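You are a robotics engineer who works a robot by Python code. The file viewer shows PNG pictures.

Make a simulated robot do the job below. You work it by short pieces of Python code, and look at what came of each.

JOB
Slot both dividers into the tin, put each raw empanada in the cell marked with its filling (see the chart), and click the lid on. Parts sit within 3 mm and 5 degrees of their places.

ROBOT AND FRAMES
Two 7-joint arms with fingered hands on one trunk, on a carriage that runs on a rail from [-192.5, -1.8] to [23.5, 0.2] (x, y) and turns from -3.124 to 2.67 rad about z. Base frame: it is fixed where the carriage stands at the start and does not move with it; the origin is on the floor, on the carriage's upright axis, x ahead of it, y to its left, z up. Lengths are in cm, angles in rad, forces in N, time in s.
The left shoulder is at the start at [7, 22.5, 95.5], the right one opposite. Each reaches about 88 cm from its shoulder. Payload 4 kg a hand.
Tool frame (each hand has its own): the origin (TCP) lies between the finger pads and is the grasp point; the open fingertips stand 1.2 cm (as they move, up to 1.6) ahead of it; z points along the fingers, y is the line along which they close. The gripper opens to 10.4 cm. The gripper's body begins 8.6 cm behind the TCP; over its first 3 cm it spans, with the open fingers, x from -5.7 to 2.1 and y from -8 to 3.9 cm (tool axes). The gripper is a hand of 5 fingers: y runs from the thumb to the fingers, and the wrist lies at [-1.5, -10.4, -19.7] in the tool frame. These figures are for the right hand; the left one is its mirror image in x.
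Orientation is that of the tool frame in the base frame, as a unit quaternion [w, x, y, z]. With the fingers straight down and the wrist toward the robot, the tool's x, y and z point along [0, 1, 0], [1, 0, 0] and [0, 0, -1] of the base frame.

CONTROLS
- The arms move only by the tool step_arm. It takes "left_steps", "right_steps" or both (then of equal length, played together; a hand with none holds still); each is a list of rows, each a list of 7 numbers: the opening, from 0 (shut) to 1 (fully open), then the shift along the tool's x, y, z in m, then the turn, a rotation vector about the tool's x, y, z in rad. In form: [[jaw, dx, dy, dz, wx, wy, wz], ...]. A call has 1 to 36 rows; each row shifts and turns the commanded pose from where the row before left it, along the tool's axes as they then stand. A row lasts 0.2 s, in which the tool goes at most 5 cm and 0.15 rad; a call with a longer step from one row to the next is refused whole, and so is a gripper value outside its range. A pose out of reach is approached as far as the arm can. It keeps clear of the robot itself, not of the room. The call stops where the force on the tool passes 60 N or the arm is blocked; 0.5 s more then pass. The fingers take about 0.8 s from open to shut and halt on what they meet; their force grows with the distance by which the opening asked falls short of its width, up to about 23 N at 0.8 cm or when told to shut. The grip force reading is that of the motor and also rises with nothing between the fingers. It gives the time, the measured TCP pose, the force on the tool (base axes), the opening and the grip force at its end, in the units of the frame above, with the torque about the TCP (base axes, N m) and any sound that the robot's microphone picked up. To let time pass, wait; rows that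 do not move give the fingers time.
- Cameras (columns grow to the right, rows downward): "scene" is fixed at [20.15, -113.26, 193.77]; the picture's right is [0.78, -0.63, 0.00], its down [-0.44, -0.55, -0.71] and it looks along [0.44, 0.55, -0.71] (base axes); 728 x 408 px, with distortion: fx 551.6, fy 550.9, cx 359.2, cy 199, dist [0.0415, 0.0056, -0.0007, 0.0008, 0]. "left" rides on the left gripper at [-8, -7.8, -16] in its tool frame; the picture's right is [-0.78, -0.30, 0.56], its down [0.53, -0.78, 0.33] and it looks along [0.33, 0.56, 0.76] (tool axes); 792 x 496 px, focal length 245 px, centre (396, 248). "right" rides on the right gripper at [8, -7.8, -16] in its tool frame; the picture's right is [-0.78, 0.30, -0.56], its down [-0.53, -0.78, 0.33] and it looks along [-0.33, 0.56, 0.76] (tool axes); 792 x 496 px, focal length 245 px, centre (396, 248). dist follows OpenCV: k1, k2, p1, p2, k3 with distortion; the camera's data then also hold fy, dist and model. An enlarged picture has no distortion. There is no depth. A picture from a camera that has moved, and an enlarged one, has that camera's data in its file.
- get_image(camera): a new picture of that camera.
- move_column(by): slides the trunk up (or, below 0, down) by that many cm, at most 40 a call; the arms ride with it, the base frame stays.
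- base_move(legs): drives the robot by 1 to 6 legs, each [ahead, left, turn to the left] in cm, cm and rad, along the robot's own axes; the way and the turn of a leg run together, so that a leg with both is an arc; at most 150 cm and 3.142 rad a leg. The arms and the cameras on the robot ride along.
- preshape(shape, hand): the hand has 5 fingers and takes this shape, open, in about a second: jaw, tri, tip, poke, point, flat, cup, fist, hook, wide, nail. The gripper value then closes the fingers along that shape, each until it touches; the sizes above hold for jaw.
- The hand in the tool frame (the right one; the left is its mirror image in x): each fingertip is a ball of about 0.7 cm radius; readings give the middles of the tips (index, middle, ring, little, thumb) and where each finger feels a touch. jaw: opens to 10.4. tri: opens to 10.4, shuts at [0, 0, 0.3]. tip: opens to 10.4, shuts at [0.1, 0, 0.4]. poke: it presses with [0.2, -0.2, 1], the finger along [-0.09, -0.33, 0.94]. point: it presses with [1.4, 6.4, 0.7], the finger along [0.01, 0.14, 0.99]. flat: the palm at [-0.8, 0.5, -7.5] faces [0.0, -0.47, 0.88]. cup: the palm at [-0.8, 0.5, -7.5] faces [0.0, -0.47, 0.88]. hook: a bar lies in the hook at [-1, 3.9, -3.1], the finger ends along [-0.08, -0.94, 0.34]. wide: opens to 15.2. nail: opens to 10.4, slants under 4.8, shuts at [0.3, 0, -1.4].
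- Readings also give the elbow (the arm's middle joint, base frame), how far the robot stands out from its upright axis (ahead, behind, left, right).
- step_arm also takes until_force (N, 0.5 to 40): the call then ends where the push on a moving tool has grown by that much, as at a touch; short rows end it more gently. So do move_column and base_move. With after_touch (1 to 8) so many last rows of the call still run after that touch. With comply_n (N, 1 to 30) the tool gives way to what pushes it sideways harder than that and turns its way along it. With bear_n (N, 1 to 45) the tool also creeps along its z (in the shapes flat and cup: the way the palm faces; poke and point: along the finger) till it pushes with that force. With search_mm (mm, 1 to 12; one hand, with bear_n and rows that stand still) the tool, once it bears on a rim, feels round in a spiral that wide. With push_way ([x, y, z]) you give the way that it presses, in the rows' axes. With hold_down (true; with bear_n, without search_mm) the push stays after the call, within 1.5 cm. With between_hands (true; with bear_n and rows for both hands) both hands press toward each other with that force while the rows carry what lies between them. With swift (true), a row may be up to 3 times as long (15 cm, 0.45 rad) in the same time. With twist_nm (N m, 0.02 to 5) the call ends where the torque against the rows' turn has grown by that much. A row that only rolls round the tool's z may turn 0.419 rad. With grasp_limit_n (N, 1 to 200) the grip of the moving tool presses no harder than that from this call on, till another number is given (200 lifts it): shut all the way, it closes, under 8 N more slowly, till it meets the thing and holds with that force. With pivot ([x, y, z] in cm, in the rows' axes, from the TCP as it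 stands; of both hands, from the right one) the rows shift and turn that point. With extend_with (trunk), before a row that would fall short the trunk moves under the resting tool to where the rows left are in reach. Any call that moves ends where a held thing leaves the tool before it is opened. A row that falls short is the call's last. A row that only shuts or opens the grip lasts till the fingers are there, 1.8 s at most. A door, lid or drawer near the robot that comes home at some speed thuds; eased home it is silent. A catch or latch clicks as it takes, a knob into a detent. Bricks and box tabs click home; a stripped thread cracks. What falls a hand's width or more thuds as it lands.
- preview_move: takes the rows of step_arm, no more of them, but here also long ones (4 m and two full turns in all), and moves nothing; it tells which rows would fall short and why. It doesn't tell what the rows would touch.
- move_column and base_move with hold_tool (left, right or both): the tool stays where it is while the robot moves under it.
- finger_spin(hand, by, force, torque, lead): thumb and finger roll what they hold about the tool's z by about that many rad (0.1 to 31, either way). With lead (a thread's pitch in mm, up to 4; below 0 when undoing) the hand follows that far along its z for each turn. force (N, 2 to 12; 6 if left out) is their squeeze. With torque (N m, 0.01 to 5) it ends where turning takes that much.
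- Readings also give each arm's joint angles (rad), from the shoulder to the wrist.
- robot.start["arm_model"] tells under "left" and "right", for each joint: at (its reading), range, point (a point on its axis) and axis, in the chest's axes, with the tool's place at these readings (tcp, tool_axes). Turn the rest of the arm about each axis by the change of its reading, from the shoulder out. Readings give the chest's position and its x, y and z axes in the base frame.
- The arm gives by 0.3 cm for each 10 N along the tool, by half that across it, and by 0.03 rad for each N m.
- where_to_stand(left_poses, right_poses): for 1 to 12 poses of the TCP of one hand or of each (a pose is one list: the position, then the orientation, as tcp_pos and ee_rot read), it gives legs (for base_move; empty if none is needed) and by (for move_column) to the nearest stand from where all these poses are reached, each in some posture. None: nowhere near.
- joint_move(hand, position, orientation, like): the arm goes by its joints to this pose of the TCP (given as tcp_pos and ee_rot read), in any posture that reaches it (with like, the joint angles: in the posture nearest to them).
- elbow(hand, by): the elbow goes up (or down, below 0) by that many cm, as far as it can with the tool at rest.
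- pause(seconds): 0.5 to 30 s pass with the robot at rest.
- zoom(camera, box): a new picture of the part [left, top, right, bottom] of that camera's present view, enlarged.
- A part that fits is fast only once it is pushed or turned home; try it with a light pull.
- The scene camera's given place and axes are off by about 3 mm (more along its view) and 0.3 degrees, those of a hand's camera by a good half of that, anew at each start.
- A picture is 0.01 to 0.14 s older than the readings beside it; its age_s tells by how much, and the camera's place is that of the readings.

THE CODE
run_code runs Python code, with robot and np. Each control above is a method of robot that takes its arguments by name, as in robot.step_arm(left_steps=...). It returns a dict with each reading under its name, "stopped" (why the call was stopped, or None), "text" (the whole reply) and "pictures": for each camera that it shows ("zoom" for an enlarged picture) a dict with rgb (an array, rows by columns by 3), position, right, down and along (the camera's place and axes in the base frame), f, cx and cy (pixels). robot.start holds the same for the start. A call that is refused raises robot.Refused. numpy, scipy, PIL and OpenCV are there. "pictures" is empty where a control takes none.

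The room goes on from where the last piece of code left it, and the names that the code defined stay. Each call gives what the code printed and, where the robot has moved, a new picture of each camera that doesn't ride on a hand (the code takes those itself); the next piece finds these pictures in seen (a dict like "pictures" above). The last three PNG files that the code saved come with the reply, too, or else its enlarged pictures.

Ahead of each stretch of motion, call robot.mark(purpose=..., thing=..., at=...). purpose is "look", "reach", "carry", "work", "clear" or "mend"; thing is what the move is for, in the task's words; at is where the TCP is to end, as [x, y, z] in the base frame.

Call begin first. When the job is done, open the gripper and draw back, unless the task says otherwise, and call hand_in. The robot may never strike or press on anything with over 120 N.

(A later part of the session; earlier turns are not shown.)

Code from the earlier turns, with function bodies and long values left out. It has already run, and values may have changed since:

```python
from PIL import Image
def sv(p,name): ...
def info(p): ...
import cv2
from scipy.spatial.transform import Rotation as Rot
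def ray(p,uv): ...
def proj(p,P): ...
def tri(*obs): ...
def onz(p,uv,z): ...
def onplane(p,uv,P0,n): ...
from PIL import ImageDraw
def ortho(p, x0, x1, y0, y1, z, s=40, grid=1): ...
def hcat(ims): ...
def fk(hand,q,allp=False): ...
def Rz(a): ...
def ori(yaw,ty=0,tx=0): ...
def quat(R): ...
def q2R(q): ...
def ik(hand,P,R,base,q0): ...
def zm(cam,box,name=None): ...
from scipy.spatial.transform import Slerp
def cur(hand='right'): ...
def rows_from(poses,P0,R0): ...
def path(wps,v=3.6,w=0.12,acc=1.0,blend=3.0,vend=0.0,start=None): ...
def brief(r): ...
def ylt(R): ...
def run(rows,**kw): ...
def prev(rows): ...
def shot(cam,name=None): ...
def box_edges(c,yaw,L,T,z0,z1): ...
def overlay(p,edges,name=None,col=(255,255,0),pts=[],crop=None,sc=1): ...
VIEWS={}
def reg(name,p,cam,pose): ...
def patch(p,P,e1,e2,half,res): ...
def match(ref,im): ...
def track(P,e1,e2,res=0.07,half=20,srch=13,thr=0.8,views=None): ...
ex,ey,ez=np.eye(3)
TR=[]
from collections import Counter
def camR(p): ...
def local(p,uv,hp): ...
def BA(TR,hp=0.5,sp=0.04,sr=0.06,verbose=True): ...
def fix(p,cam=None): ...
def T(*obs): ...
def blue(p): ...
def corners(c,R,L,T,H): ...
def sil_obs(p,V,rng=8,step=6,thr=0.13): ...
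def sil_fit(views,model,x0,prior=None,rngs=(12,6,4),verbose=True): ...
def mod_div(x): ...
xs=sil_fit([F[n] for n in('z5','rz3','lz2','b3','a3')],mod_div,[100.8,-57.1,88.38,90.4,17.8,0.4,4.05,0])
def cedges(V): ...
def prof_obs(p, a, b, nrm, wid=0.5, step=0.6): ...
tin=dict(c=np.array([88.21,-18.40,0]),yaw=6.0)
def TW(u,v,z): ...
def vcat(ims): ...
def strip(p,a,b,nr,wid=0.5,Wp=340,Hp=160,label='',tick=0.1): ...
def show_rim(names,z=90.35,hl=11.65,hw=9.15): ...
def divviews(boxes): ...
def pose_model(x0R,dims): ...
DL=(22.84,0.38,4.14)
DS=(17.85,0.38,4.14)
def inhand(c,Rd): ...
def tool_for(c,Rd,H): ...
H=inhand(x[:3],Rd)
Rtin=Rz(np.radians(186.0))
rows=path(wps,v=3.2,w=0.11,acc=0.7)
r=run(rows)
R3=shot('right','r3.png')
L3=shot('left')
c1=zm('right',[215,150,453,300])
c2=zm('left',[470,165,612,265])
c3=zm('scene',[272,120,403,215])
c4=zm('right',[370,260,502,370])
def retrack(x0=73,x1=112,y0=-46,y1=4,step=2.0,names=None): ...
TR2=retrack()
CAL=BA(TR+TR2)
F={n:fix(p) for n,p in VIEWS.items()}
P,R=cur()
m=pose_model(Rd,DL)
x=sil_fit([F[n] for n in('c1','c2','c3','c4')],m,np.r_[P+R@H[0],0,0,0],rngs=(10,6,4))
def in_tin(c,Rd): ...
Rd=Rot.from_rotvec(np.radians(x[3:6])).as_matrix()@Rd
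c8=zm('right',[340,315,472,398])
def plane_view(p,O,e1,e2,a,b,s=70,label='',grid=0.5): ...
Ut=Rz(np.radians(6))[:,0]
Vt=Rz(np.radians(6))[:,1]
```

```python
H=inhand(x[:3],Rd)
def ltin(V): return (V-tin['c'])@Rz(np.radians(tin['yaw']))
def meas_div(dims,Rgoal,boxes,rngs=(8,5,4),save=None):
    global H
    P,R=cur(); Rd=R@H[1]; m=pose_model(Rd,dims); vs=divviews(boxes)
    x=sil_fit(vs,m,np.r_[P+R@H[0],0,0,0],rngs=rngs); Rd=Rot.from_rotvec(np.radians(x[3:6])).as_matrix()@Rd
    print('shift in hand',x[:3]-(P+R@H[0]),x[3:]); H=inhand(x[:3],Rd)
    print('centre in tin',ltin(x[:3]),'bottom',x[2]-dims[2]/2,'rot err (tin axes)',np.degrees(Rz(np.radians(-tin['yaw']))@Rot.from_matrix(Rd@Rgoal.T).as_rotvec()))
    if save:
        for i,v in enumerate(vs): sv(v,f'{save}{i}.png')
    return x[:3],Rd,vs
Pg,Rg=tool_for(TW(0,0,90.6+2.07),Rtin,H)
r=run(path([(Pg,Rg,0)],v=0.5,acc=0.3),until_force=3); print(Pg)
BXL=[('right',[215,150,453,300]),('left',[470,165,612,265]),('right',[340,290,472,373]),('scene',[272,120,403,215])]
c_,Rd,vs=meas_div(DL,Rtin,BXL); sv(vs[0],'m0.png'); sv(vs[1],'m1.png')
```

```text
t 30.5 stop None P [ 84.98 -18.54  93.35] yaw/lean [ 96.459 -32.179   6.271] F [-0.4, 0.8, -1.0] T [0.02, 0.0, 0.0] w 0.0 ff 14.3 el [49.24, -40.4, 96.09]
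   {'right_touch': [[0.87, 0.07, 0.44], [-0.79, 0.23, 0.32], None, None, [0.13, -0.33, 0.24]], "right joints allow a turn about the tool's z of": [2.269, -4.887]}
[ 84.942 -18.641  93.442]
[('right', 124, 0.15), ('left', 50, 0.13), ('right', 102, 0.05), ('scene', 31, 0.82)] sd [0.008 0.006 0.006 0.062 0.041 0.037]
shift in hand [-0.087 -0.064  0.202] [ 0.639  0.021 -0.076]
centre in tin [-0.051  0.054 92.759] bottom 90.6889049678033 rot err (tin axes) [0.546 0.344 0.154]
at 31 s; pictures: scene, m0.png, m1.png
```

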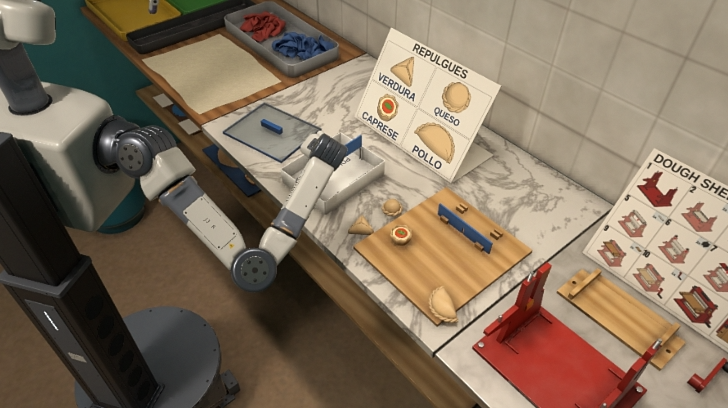

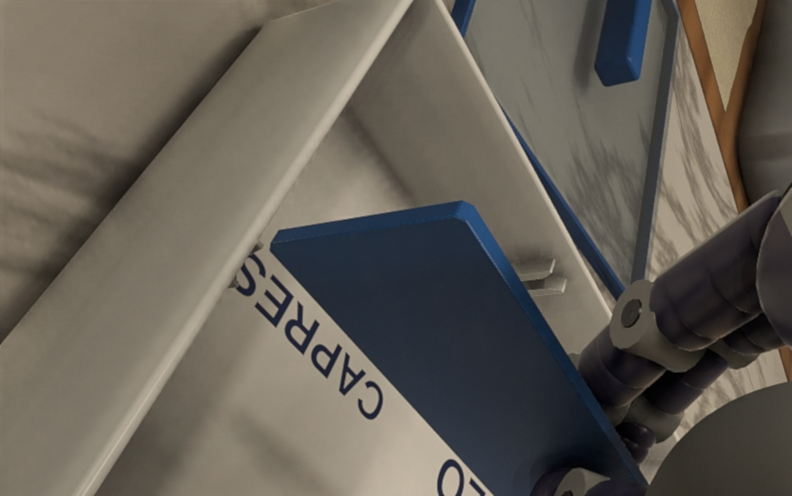

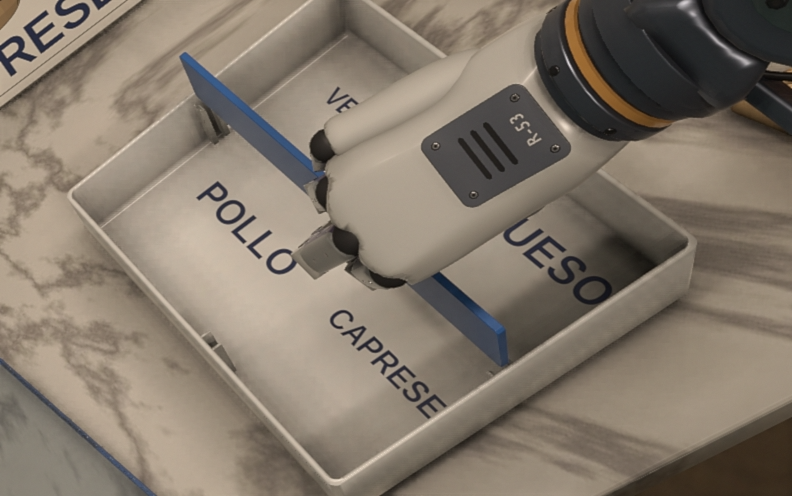

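```python
Mc=np.array([[-0.7763,0.2959,-0.5566],[-0.5344,-0.7771,0.3324],[-0.3342,0.5555,0.7613]]).T  # camera axes in the tool frame
U_,_,Vt_=np.linalg.svd(Mc); Mc=U_@Vt_
def cur(hand='right'):
    p=robot.get_image(camera='right')['pictures']['right']; R=camR(p)@Mc.T
    return p['position']-R@np.array([8,-7.8,-16]),R
P,R=cur(); print(P,ylt(R))
H=inhand(c_,Rd)
robot.mark(purpose='work',thing='long divider',at=[84.9,-18.6,88.4])
P1,R1_=tool_for(TW(0,0,90.2+2.07),Rtin,H); P2,_=tool_for(TW(0,0,85.65+2.07-0.3),Rtin,H)
rows=path([(P1,R1_,0),(P2,R1_,0)],v=0.4,acc=0.2,blend=0.2); print(len(rows))
r=run(rows,until_force=4)
c_,Rd,vs=meas_div(DL,Rtin,BXL); sv(vs[0],'m0.png'); sv(vs[1],'m1.png')
```

```text
[ 84.896 -18.504  93.445] [ 96.392 -32.183   6.268]
15
t 34.1 stop stopped in row 15 (right hand): the force on the tool changed by as much as was asked; the commanded pose now lies on the row's line, as far along as the tool got P [ 84.89 -18.76  88.47] yaw/lean [ 96.435 -32.699   5.655] F [-0.4, 0.4, 1.4] T [-0.01, 0.02, 0.03] w 0.0 ff 15.2 el [47.9, -39.46, 94.17]
   {'right_touch': [[0.87, 0.05, 0.29], [-0.97, 0.26, 0.34], None, None, [0.12, -0.21, 0.26]], "right joints allow a turn about the tool's z of": [1.745, -4.887], 'stopped in row 15 (right hand)': "the force on the tool changed by as much as was asked; the commanded pose now lies on the row's line, as far along as the tool got"}
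[('right', 56, 0.14), ('left', 41, 0.11), ('right', 84, 0.1), ('scene', 31, 1.16)] sd [0.054 0.009 0.006 0.07  0.046 0.048]
shift in hand [-0.413 -0.036  0.027] [ 0.655  0.31  -0.108]
centre in tin [-0.437 -0.001 87.89 ] bottom 85.81975099869248 rot err (tin axes) [ 0.676 -0.036  0.006]
at 34 s; pictures: scene, m0.png, m1.png
```

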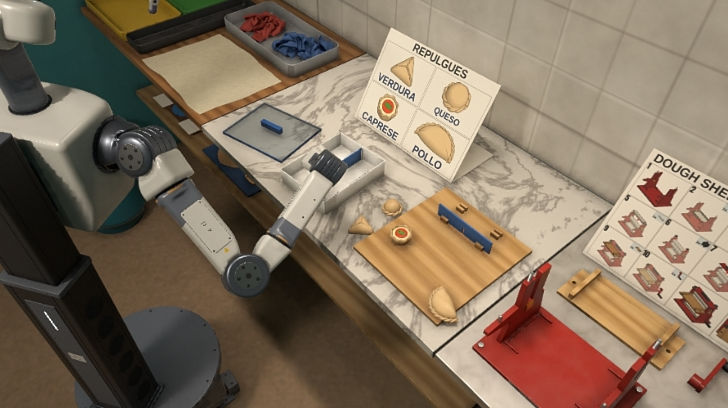

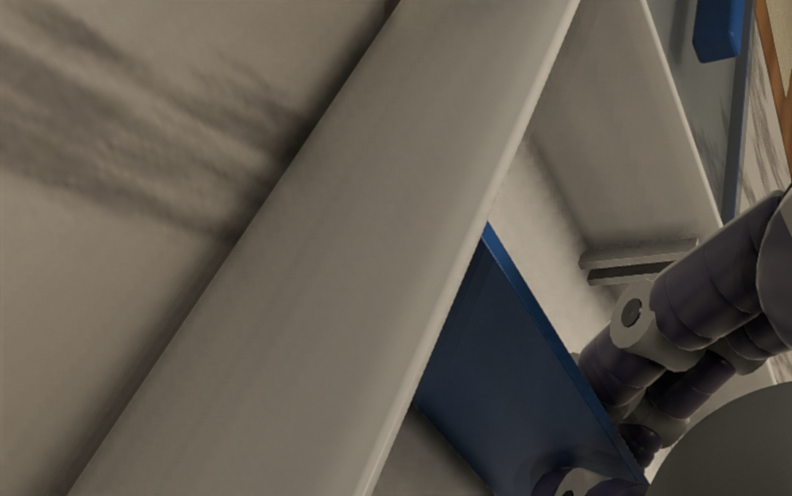

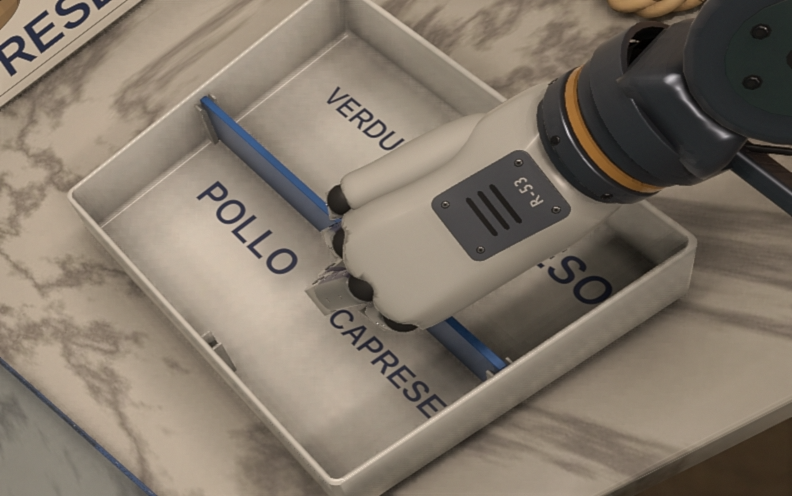

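```python
def wrow(d,j,R=None):
    if R is None: R=cur()[1]
    return [float(j)]+[float(t) for t in R.T@np.array(d,float)/100]+[0.,0.,0.]
P,R=cur(); print(P)
r=run([wrow([0,0,-0.1],0,R)]*7,until_force=10); print(cur()[0]); print([l for l in r['text'].split('\n') if 'sound' in l or 'click' in l or 'heard' in l])
c_,Rd,vs=meas_div(DL,Rtin,BXL); sv(vs[2],'m0.png'); sv(vs[1],'m1.png')
```

```text
[ 84.922 -18.555  88.515]
t 36.3 stop stopped in row 7 (right hand): the force on the tool changed by as much as was asked; the commanded pose now lies on the row's line, as far along as the tool got P [ 84.86 -18.76  88.42] yaw/lean [ 96.361 -32.819   5.789] F [0.1, 1.7, 3.0] T [0.0, 0.02, 0.03] w 0.0 ff 14.8 el [47.68, -39.39, 94.4]
   {'right_touch': [[0.9, 0.11, 0.37], [-0.95, 0.16, 0.26], None, None, [-0.03, -0.3, 0.29]], "right joints allow a turn about the tool's z of": [1.745, -4.887], 'stopped in row 7 (right hand)': "the force on the tool changed by as much as was asked; the commanded pose now lies on the row's line, as far along as the tool got"}
[ 84.921 -18.666  88.445]
[]
[('right', 53, 0.19), ('left', 41, 0.11), ('right', 81, 0.11), ('scene', 31, 0.22)] sd [0.045 0.008 0.006 0.073 0.046 0.048]
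shift in hand [-0.031  0.093 -0.059] [-1.061 -0.064 -0.048]
centre in tin [-0.47  -0.013 87.766] bottom 85.69579853431554 rot err (tin axes) [-0.269 -0.108 -0.001]
at 36 s; pictures: scene, m0.png, m1.png
```

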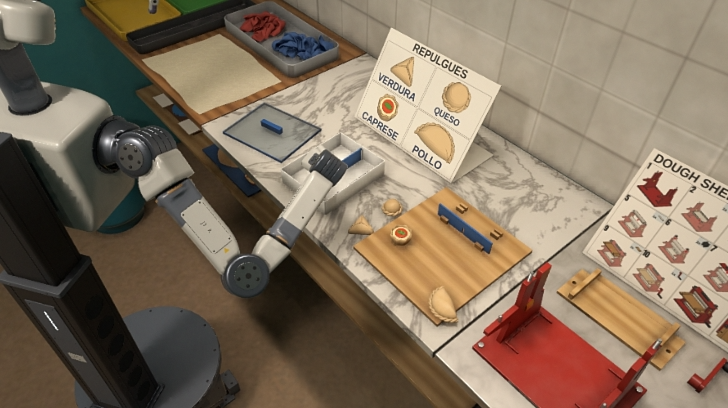

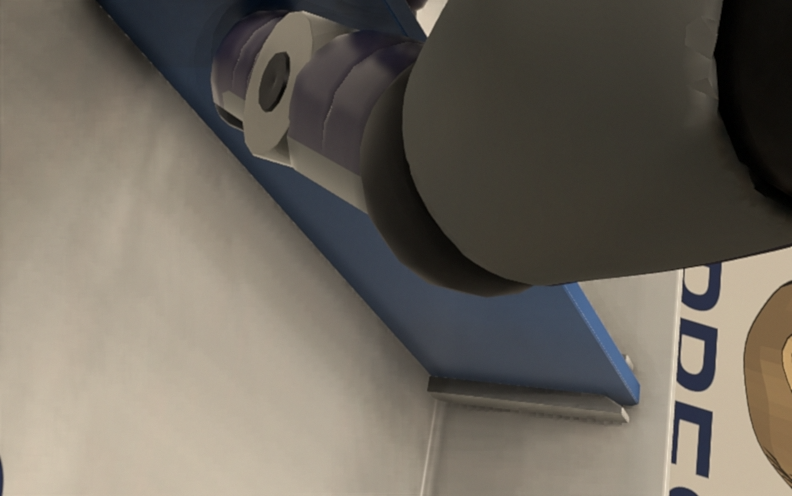

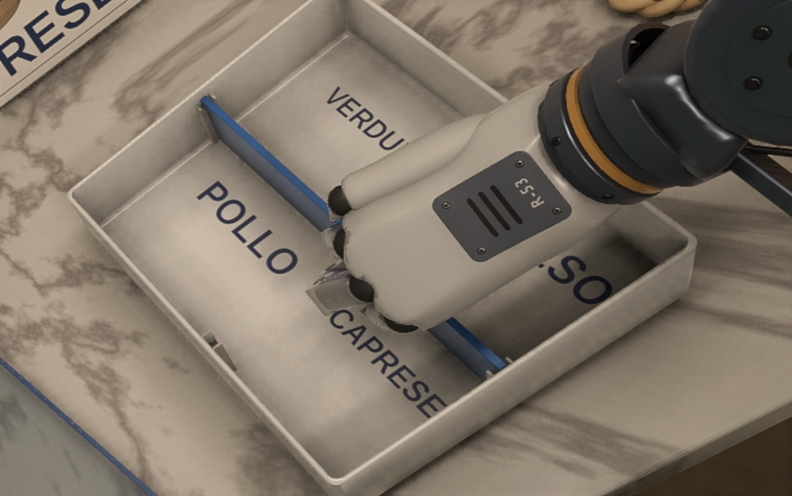

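```python
xs=sil_fit([F[n] for n in('z5','rz3','lz2','b3','a3')],mod_div,xs); print(xs)
us=np.array([np.cos(np.radians(xs[3])),np.sin(np.radians(xs[3])),0])
Gs=xs[:3]-3.7*us; Gs[2]=xs[2]+xs[6]/2-1.3; Rs=ori(xs[3]-90,-30); print(Gs)
P,R=cur()
robot.mark(purpose='clear',thing='long divider',at=list(P+[0,0,6]))
r=run([wrow([0,0,0.05],0.12,R),wrow([0,0,0.05],0.25,R)])
P,R=cur(); Rm=Slerp([0,1],Rot.from_matrix([R,Rs]))
r=run(path([(P+[0,0,4],R,0.28)],v=2.2,acc=1.0,vend=1.5))
robot.mark(purpose='reach',thing='short divider',at=list(Gs))
rows=path([(P+[1,-3,8],Rm(0.05).as_matrix(),0.3),(Gs+[-1,3,8],Rm(0.97).as_matrix(),0.3),(Gs+[0,0,3.6],Rs,0.3)],v=3.8,w=0.13)
prev(rows)
r=run(rows)
d1=zm('right',[225,205,423,329],'d1.png'); d1['name']='d1'
d2=zm('left',[470,165,612,265],'d2.png')
x=sil_fit([fix(d1,'right')],mod_div,xs,prior=lambda x:(x-xs)/[.2,.2,.2,.1,.001,.001,.001,.1]); print(x, cur()[0])
```

```text
[('z5', 118, 0.1), ('rz3', 57, 0.06), ('lz2', 37, 0.13), ('b3', 121, 0.08), ('a3', 83, 0.11)] sd [0.007 0.009 0.008 0.019 0.02  0.018 0.017 0.205]
[100.625 -57.1    88.313  90.551  17.846   0.389   4.113   0.391]
[100.66  -60.8    89.069]
t 38.1 stop None P [ 84.98 -18.71  88.29] yaw/lean [ 96.358 -32.709   5.797] F [0.7, 0.2, -1.3] T [-0.04, 0.02, 0.0] w 2.51 ff 0.0 el [47.68, -39.39, 94.4]
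   {"right joints allow a turn about the tool's z of": [1.745, -4.887]}
t 39.2 stop None P [ 84.99 -18.78  92.29] yaw/lean [ 96.325 -32.697   5.688] F [0.1, 0.4, 0.3] T [0.01, -0.01, -0.02] w 2.78 ff 0.0 el [49.02, -40.0, 95.74]
   {"right joints allow a turn about the tool's z of": [2.094, -4.887]}
18 rows: every row is in reach
right fingertips at the last pose, as now bent (base frame): [[102.5, -60.4, 91.7], [102.6, -61.9, 92.6], [99.7, -60.4, 98.5], [99.6, -61.0, 99.7], [98.2, -61.1, 92.3]]
t 43.2 stop None P [100.39 -61.04  92.54] yaw/lean [  0.574 -29.922   0.266] F [0.1, 0.7, -0.2] T [0.01, -0.02, 0.01] w 2.95 ff 0.1 el [59.69, -41.96, 107.62]
   {"right joints allow a turn about the tool's z of": [1.745, -0.349]}
[('d1', 121, 0.08)] sd [0.026 0.079 0.041 0.034 0.001 0.001 0.001 0.096]
[100.595 -57.099  88.292  90.419  17.846   0.389   4.113   0.387] [100.395 -60.904  92.642]
at 43 s; pictures: scene, d1.png, d2.png
```

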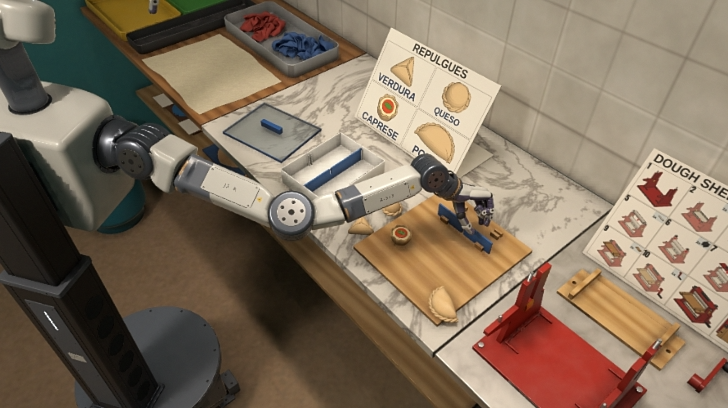

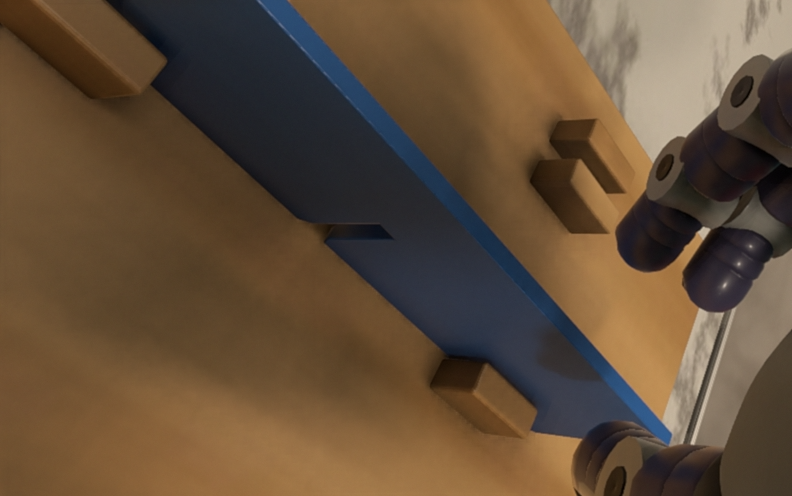

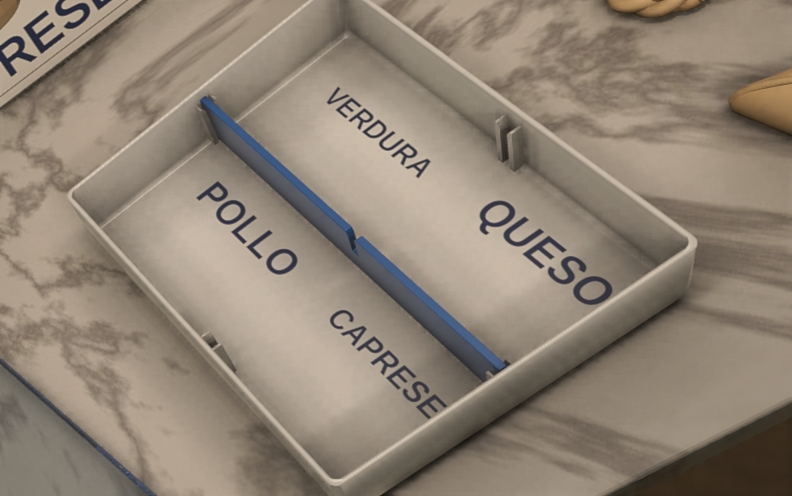

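```python
d3=zm('scene',[275,128,396,216]); d4=zm('left',[480,170,612,253])
hcat([plane_view(fix(d4,'left'),TW(0,0.19,0),Ut,ez,(-3,0.5),(86.5,90.5),s=110,label='left'),plane_view(fix(d3,'scene'),TW(0,-0.19,0),Ut,ez,(-3,0.5),(86.5,90.5),s=110,label='scene')]).save('n.png')
R4=shot('right','r4.png'); reg('R4',R4,'right','R4')
Gs[0]=100.63
r=run(path([(Gs+[0,0,2.2],Rs,0.3),(Gs,Rs,0.3)],v=1.2,acc=0.5,blend=0.6),until_force=6)
if not r['stopped']:
    r=run([[0.12,0,0,0,0,0,0],[0.0,0,0,0,0,0,0]],grasp_limit_n=15)
    robot.mark(purpose='carry',thing='short divider',at=list(TW(-1.2,-3.7,88.45)))
    P,R=cur()
    r=run(path([(P+[0.1,0,2.0],R,0),(P+[-0.3,0.5,5.6],R,0)],v=1.6,acc=0.5,blend=1.0))
    vs=divviews([('right',[190,150,453,365]),('scene',[420,175,551,262])])
    m=pose_model(Rz(np.radians(90.5)),DS)
    x=sil_fit(vs,m,np.r_[xs[:3]+[-0.2,0.5,5.7],1,7,0],rngs=(25,15,8,4)); print(x)
    hcat([overlay(vs[0],cedges(m(x))),overlay(vs[1],cedges(m(x)))]).save('g1.png')
```

```text
t 45.3 stop None P [100.8  -60.92  88.97] yaw/lean [  0.725 -30.254  -0.112] F [0.7, -0.2, -0.3] T [0.0, 0.0, 0.03] w 2.95 ff 0.1 el [60.31, -41.04, 106.72]
   {"right joints allow a turn about the tool's z of": [1.571, -0.349]}
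t 47.2 stop None P [100.8  -60.94  88.93] yaw/lean [  0.725 -30.254  -0.112] F [-0.1, -0.3, -0.2] T [0.0, -0.02, 0.04] w 0.11 ff 15.0 el [60.24, -41.41, 106.64]
   {'left_mean force': [-0.09, 0.11, 0.08], 'right_mean force': [-0.11, -0.11, 0.15], 'right_touch': [[0.94, 0.14, 0.44], [-0.92, 0.09, 0.25], None, None, [-0.08, -0.26, 0.25]], "right joints allow a turn about the tool's z of": [1.571, -0.349]}
t 48.9 stop None P [100.4  -60.53  94.55] yaw/lean [  0.484 -30.253  -0.383] F [0.1, 0.3, 0.2] T [0.0, -0.01, 0.0] w 0.0 ff 15.2 el [60.05, -41.98, 107.78]
   {'right_touch': [[0.82, 0.12, 0.42], [-0.82, 0.07, 0.34], None, None, [-0.04, -0.29, 0.28]], "right joints allow a turn about the tool's z of": [1.745, -0.349]}
[('right', 123, 0.06), ('scene', 80, 0.18)] sd [0.052 0.04  0.065 0.175 0.318 0.134]
[100.359 -56.656  93.983  -1.568   2.311  -1.791]
at 49 s; pictures: scene, n.png, r4.png, g1.png
```

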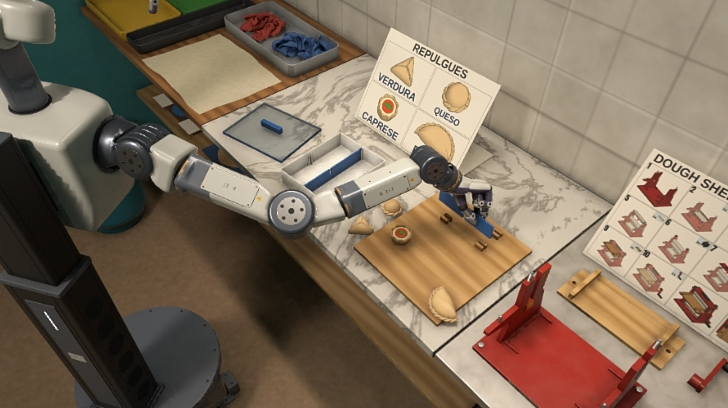

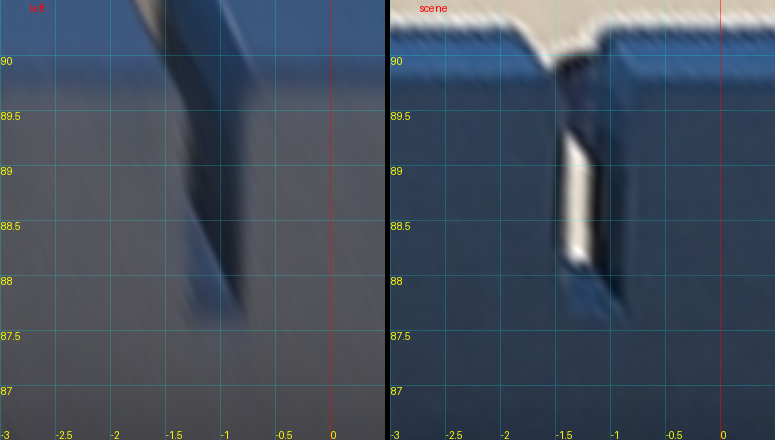

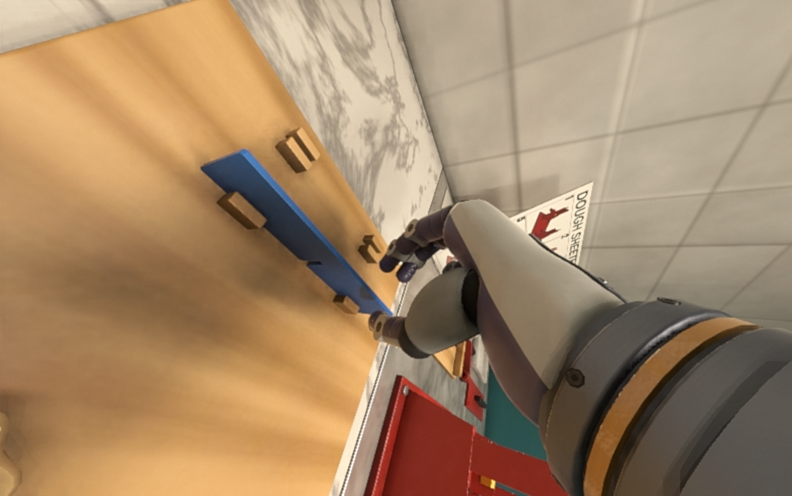

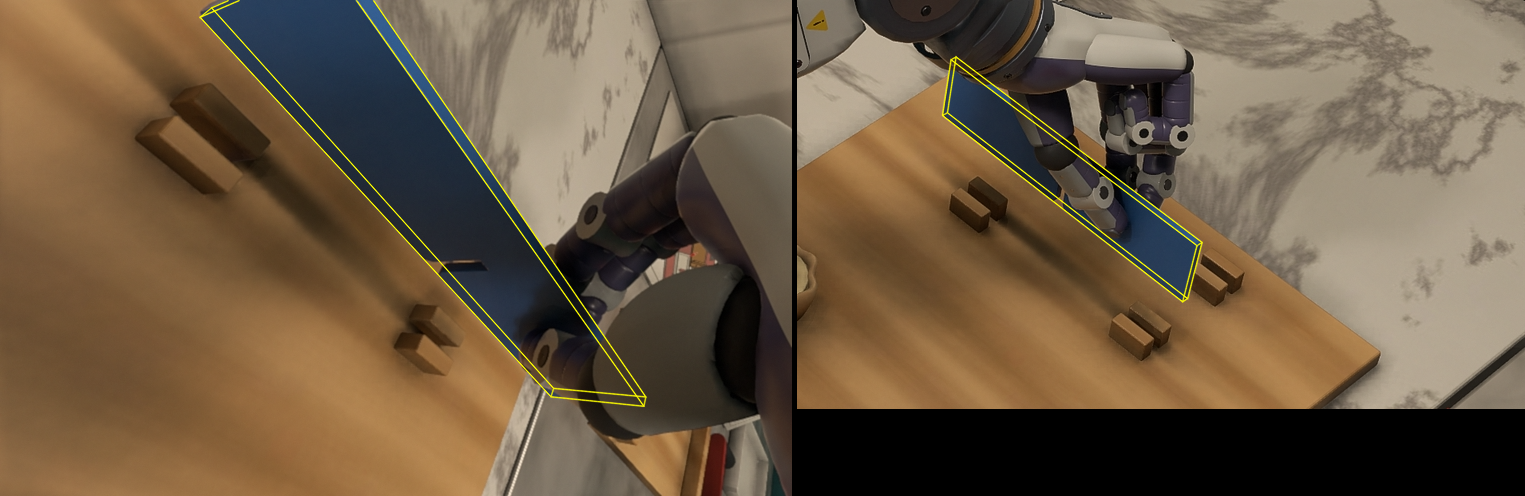

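```python
Rd=Rot.from_rotvec(np.radians(x[3:6])).as_matrix()@Rz(np.radians(90.5)); H=inhand(x[:3],Rd)
Rts=Rz(np.radians(96.0))
c_,Rd,vs=meas_div(DS,Rts,[('right',[185,105,383,229]),('right',[260,210,458,334]),('scene',[420,175,551,262])])
Ph,Rh=tool_for(TW(-1.17,0,91.0+2.07),Rts,H); print(Ph,ylt(Rh))
P,R=cur()
rows=path([(P+[-3,6,1.5],R,0),(Ph+[1,-4,2.2],Rh,0),(Ph,Rh,0)],v=3.4,w=0.11,acc=0.7); prev(rows)
r=run(rows)
R5=shot('right','r5.png')
BXS=[('right',[185,105,383,229]),('right',[260,210,458,334]),('left',[470,165,612,265]),('scene',[272,120,403,215])]
c_,Rd,vs=meas_div(DS,Rts,BXS); sv(vs[0],'m0.png'); hcat([Image.fromarray(vs[2]['rgb']),Image.fromarray(vs[3]['rgb'])]).save('m1.png')
```

```text
[('right', 182, 0.09), ('right', 116, 0.06), ('scene', 81, 0.34)] sd [0.016 0.005 0.02  0.076 0.123 0.058]
shift in hand [ 0.021  0.018 -0.028] [-0.144  0.382 -0.146]
centre in tin [  8.294 -39.381  93.954] bottom 91.88447664479855 rot err (tin axes) [-1.561  2.788 -7.433]
[ 87.252 -22.216  93.653] [  7.783 -28.645   2.399]
16 rows: every row is in reach
right fingertips at the last pose, as now bent (base frame): [[87.8, -21.6, 92.9], [88.0, -23.0, 93.7], [86.4, -21.5, 100.6], [86.5, -22.2, 101.5], [86.5, -22.5, 93.4]]
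t 52.7 stop None P [ 87.36 -22.12  93.63] yaw/lean [  7.641 -28.57    2.41 ] F [-0.2, 0.2, 0.4] T [-0.03, 0.02, 0.02] w 0.0 ff 15.2 el [57.36, -40.58, 101.81]
   {'right_touch': [[0.87, 0.17, 0.38], [-0.72, 0.17, 0.31], None, None, [-0.03, -0.27, 0.26]], "right joints allow a turn about the tool's z of": [0.524, -4.014]}
[('right', 161, 0.09), ('right', 106, 0.12), ('left', 63, 1.01), ('scene', 39, 2.09)] sd [0.022 0.004 0.025 0.105 0.142 0.082]
shift in hand [-0.14   0.037  0.167] [-0.253 -0.792 -0.318]
centre in tin [-1.144  0.152 93.39 ] bottom 91.31973620362389 rot err (tin axes) [-0.161 -0.654 -0.372]
at 53 s; pictures: scene, r5.png, m0.png, m1.png
```

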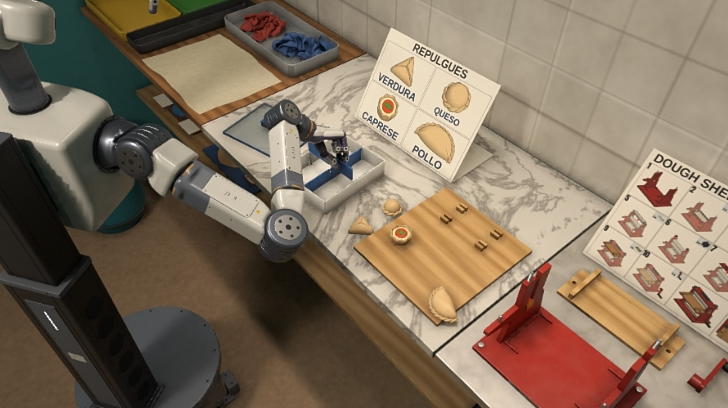

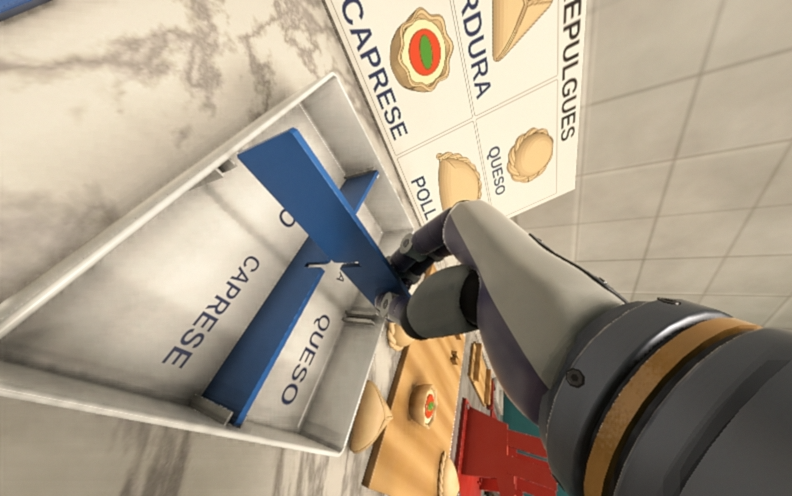

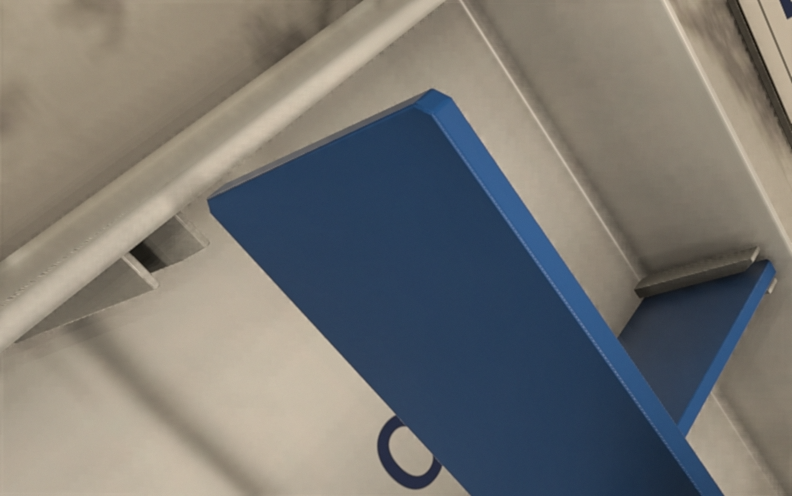

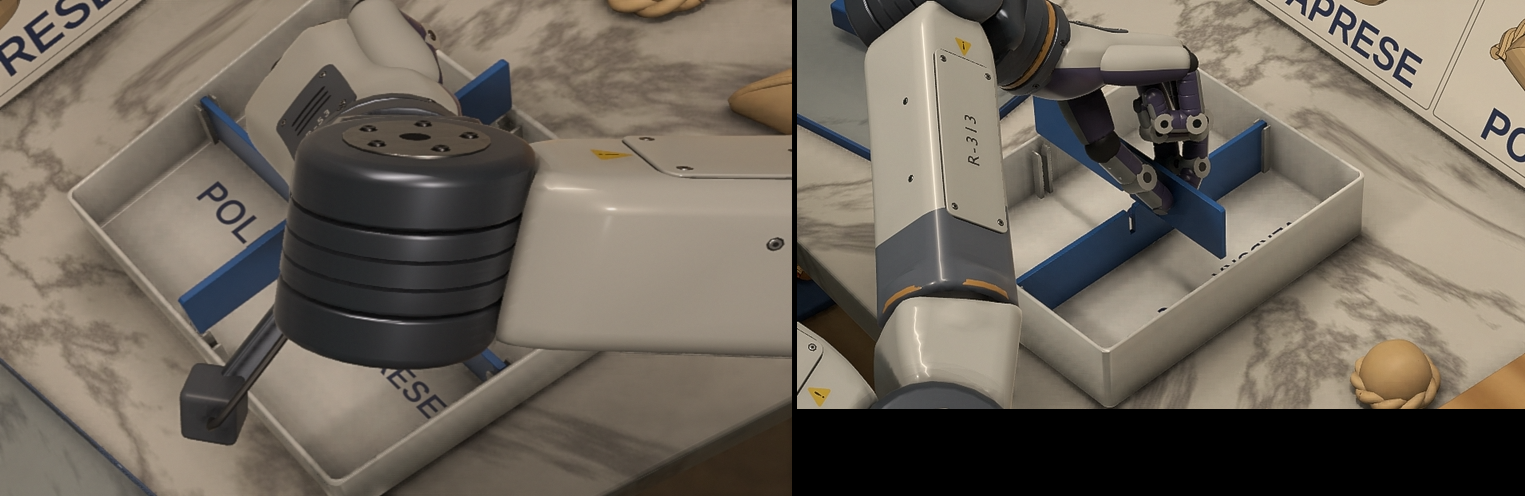

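```python
reg('R5',R5,'right','R5')
for i,bx in enumerate([[130,230,360,410],[0,0,240,150],[150,60,390,210],[200,380,400,496]]): reg(f'r5_{i}',zm('right',bx),'right','R5')
reg('d2',d2,'left','L3')
TR3=retrack(step=1.7,names=['R5','r5_0','r5_1','r5_2','r5_3','d2','a1','a2','z6','z4','lz1','lz4','c5','c1']); TR3=[t for t in TR3 if any(VIEWS[n]['pose']=='R5' for n,_ in t[2])]; print(len(TR3))
def rebase(TRall):
    global CAL,F
    n0=len(TR)+len(TR2); sel=[i for i,t in enumerate((TR+TR2)) if t[0]=='floor']
    Xo=CAL['X'][sel]; CAL=BA(TRall); d=np.median(CAL['X'][sel]-Xo,axis=0); print('world shift at tin',d)
    tin['c']=tin['c']+[d[0],d[1],0]; F={n:fix(p) for n,p in VIEWS.items()}
rebase(TR+TR2+TR3)
show_rim(['z6','lz1','d2','a1','R5'],z=90.38,hl=11.66,hw=9.17)
def divviews(boxes,pose=None): 
    out=[]
    for cam,bx in boxes:
        p=zm(cam,bx); p['name']=cam; p['pose']={'left':'L3','scene':'S','right':POSE}[cam]; out.append(fix(p,cam))
    return out
POSE='R5'
c_,Rd,vs=meas_div(DS,Rts,BXS)
m=pose_model(Rd,DS); E=cedges(m(np.r_[c_,0,0,0]))
hcat([overlay(vs[2],E),overlay(vs[3],E)]).save('m1.png')
```

```text
80
median err 0.006902337981948975 table 84.99244489898071 floor 85.63169389912694 [0.073 0.073]
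scene [-0.116  0.119 -0.489 -0.096  0.215  0.118] [0.108 0.091 0.115 0.063 0.068 0.066]
left [-0.081  0.213 -0.029  0.097  0.059 -0.005] [0.057 0.057 0.07  0.047 0.047 0.049]
right [-0.088  0.053  0.123 -0.087  0.212 -0.109] [0.061 0.035 0.048 0.045 0.041 0.042]
L0 [-0.001 -0.011 -0.009  0.002  0.002 -0.013] 0.007
L2 [ 0.005  0.004  0.065 -0.018 -0.002 -0.038] 0.005
L3 [-0.01   0.025 -0.058  0.031  0.01   0.05 ] 0.008
R0 [ 0.04  -0.027  0.014  0.046 -0.02  -0.009] 0.006
R1 [ 0.012 -0.068 -0.016  0.007  0.025  0.015] 0.006
R2 [-0.01   0.01  -0.024 -0.025  0.008  0.018] 0.009
R3 [ 0.018  0.025 -0.001 -0.036  0.036  0.017] 0.006
R5 [-0.067  0.065  0.037 -0.006 -0.016 -0.059] 0.011
S [-0.003  0.003 -0.005 -0.006  0.012  0.007] 0.008
world shift at tin [ 0.02   0.023 -0.022]
[('right', 161, 0.08), ('right', 106, 0.11), ('left', 62, 0.29), ('scene', 40, 0.17)] sd [0.015 0.003 0.018 0.092 0.106 0.072]
shift in hand [ 0.056 -0.065 -0.251] [-0.093  0.626  0.037]
centre in tin [-1.118  0.061 93.138] bottom 91.06848102972037 rot err (tin axes) [-0.19  -0.022 -0.334]
at 53 s; pictures: rim.png, m1.png
```

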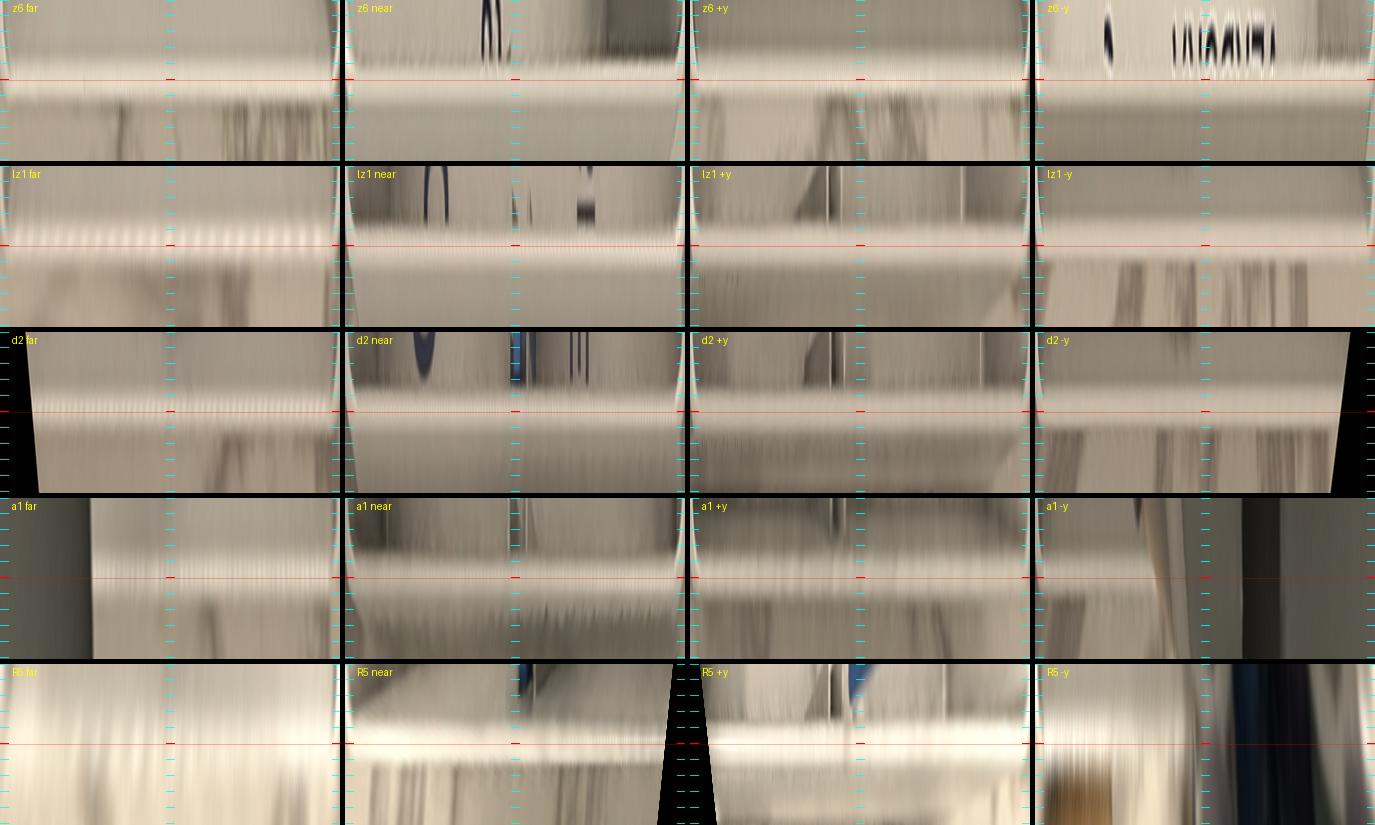

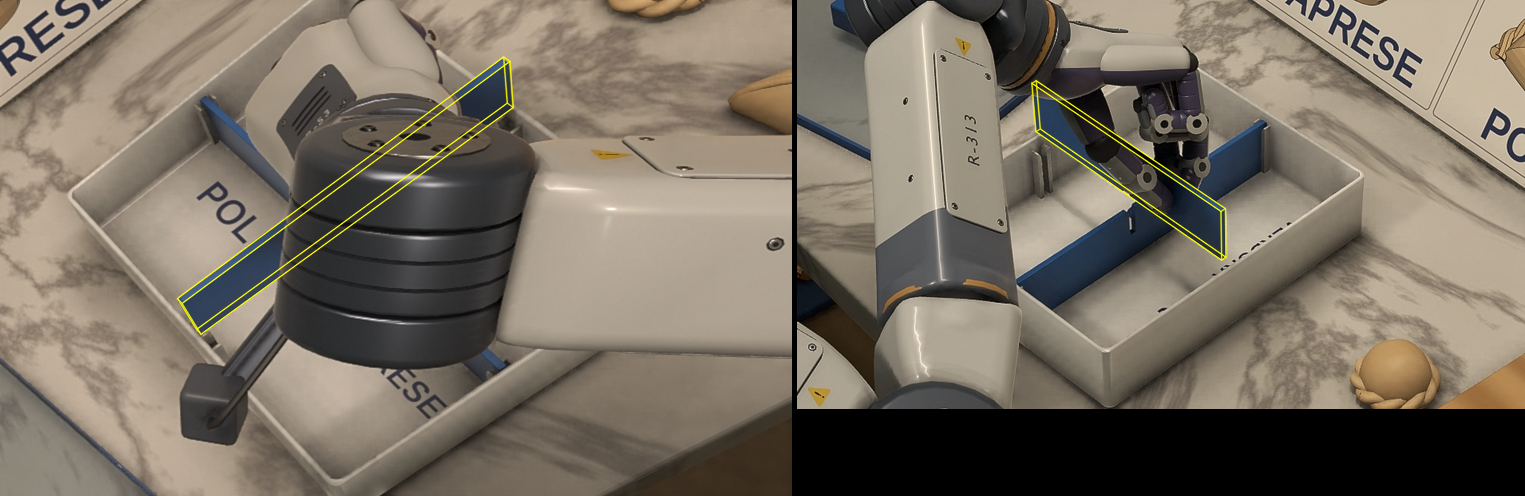

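```python
robot.mark(purpose='work',thing='short divider',at=list(TW(-1.17,-3.7,88.3)))
P1,R1_=tool_for(TW(-1.17,0,90.5+2.07),Rts,H); P2,_=tool_for(TW(-1.17,0,85.63+2.07-0.3),Rts,H)
rows=path([(P1,R1_,0),(P2,R1_,0)],v=0.4,acc=0.2,blend=0.2); print(len(rows))
r=run(rows,until_force=4); print(cur()[0],P2)
POSE=None
c_,Rd,vs=meas_div(DS,Rts,BXS); shot('right','m0.png')
hcat([Image.fromarray(vs[2]['rgb']),Image.fromarray(vs[3]['rgb'])]).save('m1.png')
```

```text
16
t 56.6 stop stopped in row 16 (right hand): the force on the tool changed by as much as was asked; the commanded pose now lies on the row's line, as far along as the tool got P [ 87.11 -22.2   88.33] yaw/lean [  8.352 -28.432   2.242] F [0.5, -0.6, 0.8] T [-0.01, -0.01, 0.04] w 0.0 ff 15.4 el [55.54, -40.78, 100.0]
   {'right_touch': [[0.86, 0.18, 0.36], [-0.84, 0.05, 0.25], None, None, [-0.02, -0.24, 0.32]], "right joints allow a turn about the tool's z of": [3.665, -4.014], 'stopped in row 16 (right hand)': "the force on the tool changed by as much as was asked; the commanded pose now lies on the row's line, as far along as the tool got"}
[ 87.258 -22.216  88.369] [ 87.376 -22.166  88.043]
[('right', 112, 0.05), ('right', 67, 0.07), ('left', 47, 0.11), ('scene', 27, 0.5)] sd [0.017 0.035 0.02  0.155 0.107 0.129]
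shift in hand [ 0.085 -0.588  0.138] [ 0.42  -0.267 -0.125]
centre in tin [-1.285 -0.635 87.849] bottom 85.77869781399932 rot err (tin axes) [ 0.147 -0.346  0.121]
at 57 s; pictures: scene, m0.png, m1.png
```

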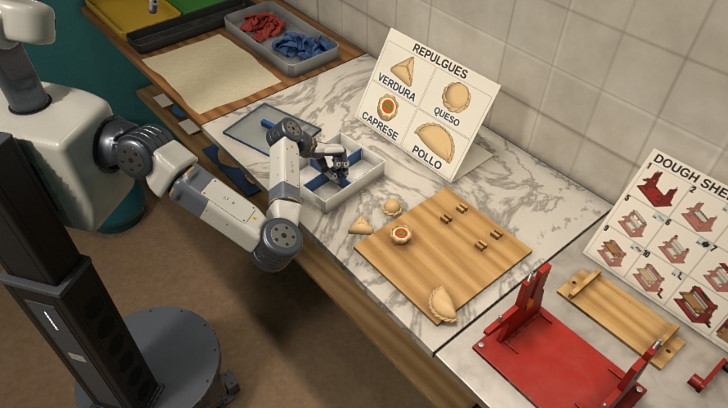

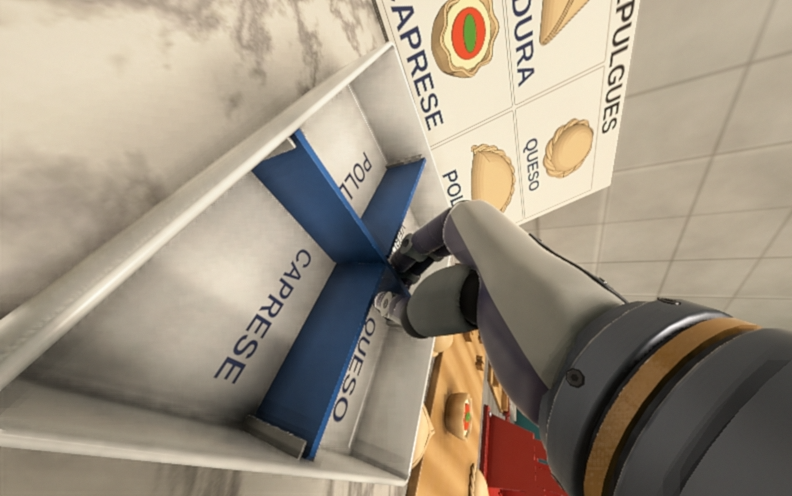

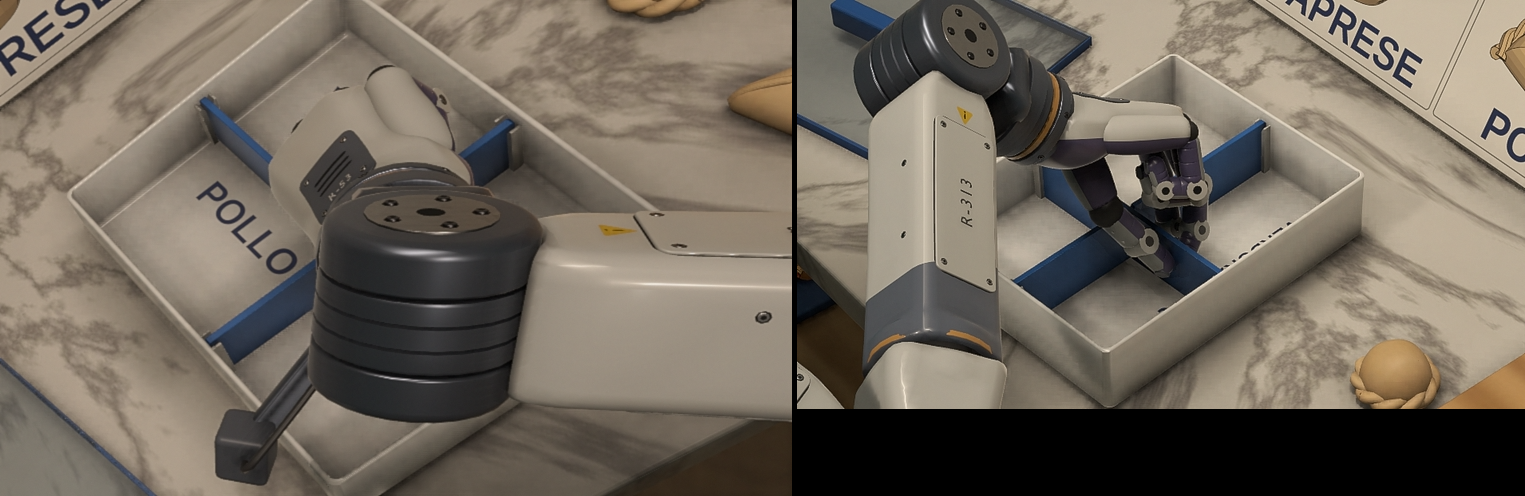

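```python
P,R=cur()
r=run([wrow([0,0,-0.1],0,R)]*7,until_force=10); print(cur()[0])
c_,Rd,vs=meas_div(DS,Rts,BXS)
e1=zm('left',[570,135,680,215]); e2=zm('left',[665,55,792,150]); reg('e1',e1,'left','L3'); reg('e2',e2,'left','L3'); F={n:fix(p) for n,p in VIEWS.items()}
print('tri apex',T(('z7',(190,207)),('lz2',(405,383)),('rz2',(163,204)),('a3',(161,396))))
print('tri c1',T(('z7',(195,163)),('lz2',(284,432)),('rz2',(127,162)),('a3',(151,271))))
print('tri c2',T(('z7',(265,266)),('lz2',(466,338)),('rz2',(211,266)),('a3',(203,438))))
print('tri c3',T(('z7',(109,268)),('lz2',(444,473)),('rz2',(98,266)),('a3',(60,446))))
print('cap leaf',T(('z7',(429,267)),('lz2',(574,142)),('rz2',(347,267))))
vcat([hcat([ortho(F[n],76,96,-45,-32,86.0,s=24) for n in('z7','lz2','rz2','a3','e1')]),hcat([ortho(F[n],82,92,-55,-42,88.9,s=24) for n in('z7','lz2','rz2','a3','e2')])]).save('o2.png')
hcat([ortho(F[n],74,88,-78,-62,86.8,s=40) for n in('z8','e2')]).save('o1.png')
sv(e2,'e2.png')
```

```text
t 58.5 stop stopped in row 7 (right hand): the force on the tool changed by as much as was asked; the commanded pose now lies on the row's line, as far along as the tool got P [ 87.16 -22.18  88.29] yaw/lean [  8.296 -28.705   2.655] F [-1.2, 0.2, 3.5] T [-0.03, -0.01, 0.0] w 0.0 ff 14.6 el [55.56, -40.76, 99.78]
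   {'right_touch': [[0.8, 0.09, 0.36], [-0.81, 0.09, 0.36], None, None, [-0.02, -0.36, 0.28]], "right joints allow a turn about the tool's z of": [3.665, -4.014], 'stopped in row 7 (right hand)': "the force on the tool changed by as much as was asked; the commanded pose now lies on the row's line, as far along as the tool got"}
[ 87.268 -22.201  88.291]
[('right', 110, 0.06), ('right', 67, 0.1), ('left', 46, 0.26), ('scene', 27, 0.48)] sd [0.021 0.035 0.024 0.163 0.121 0.145]
shift in hand [-0.054  0.046  0.066] [-0.104  0.607  0.008]
centre in tin [-1.32  -0.571 87.829] bottom 85.75891337790367 rot err (tin axes) [-0.035 -0.166  0.14 ]
tri apex (array([ 81.918, -38.5  ,  87.613]), array([0.046, 0.052, 0.095, 0.02 ]))
tri c1 (array([ 84.542, -35.557,  85.972]), array([0.136, 0.283, 0.38 , 0.183]))
tri c2 (array([ 83.069, -42.289,  85.984]), array([0.133, 0.027, 0.179, 0.062]))
tri c3 (array([ 78.088, -37.642,  85.36 ]), array([0.111, 0.063, 0.196, 0.182]))
cap leaf (array([ 86.731, -48.49 ,  88.93 ]), array([0.031, 0.034, 0.035]))
at 58 s; pictures: scene, o2.png, o1.png, e2.png
```

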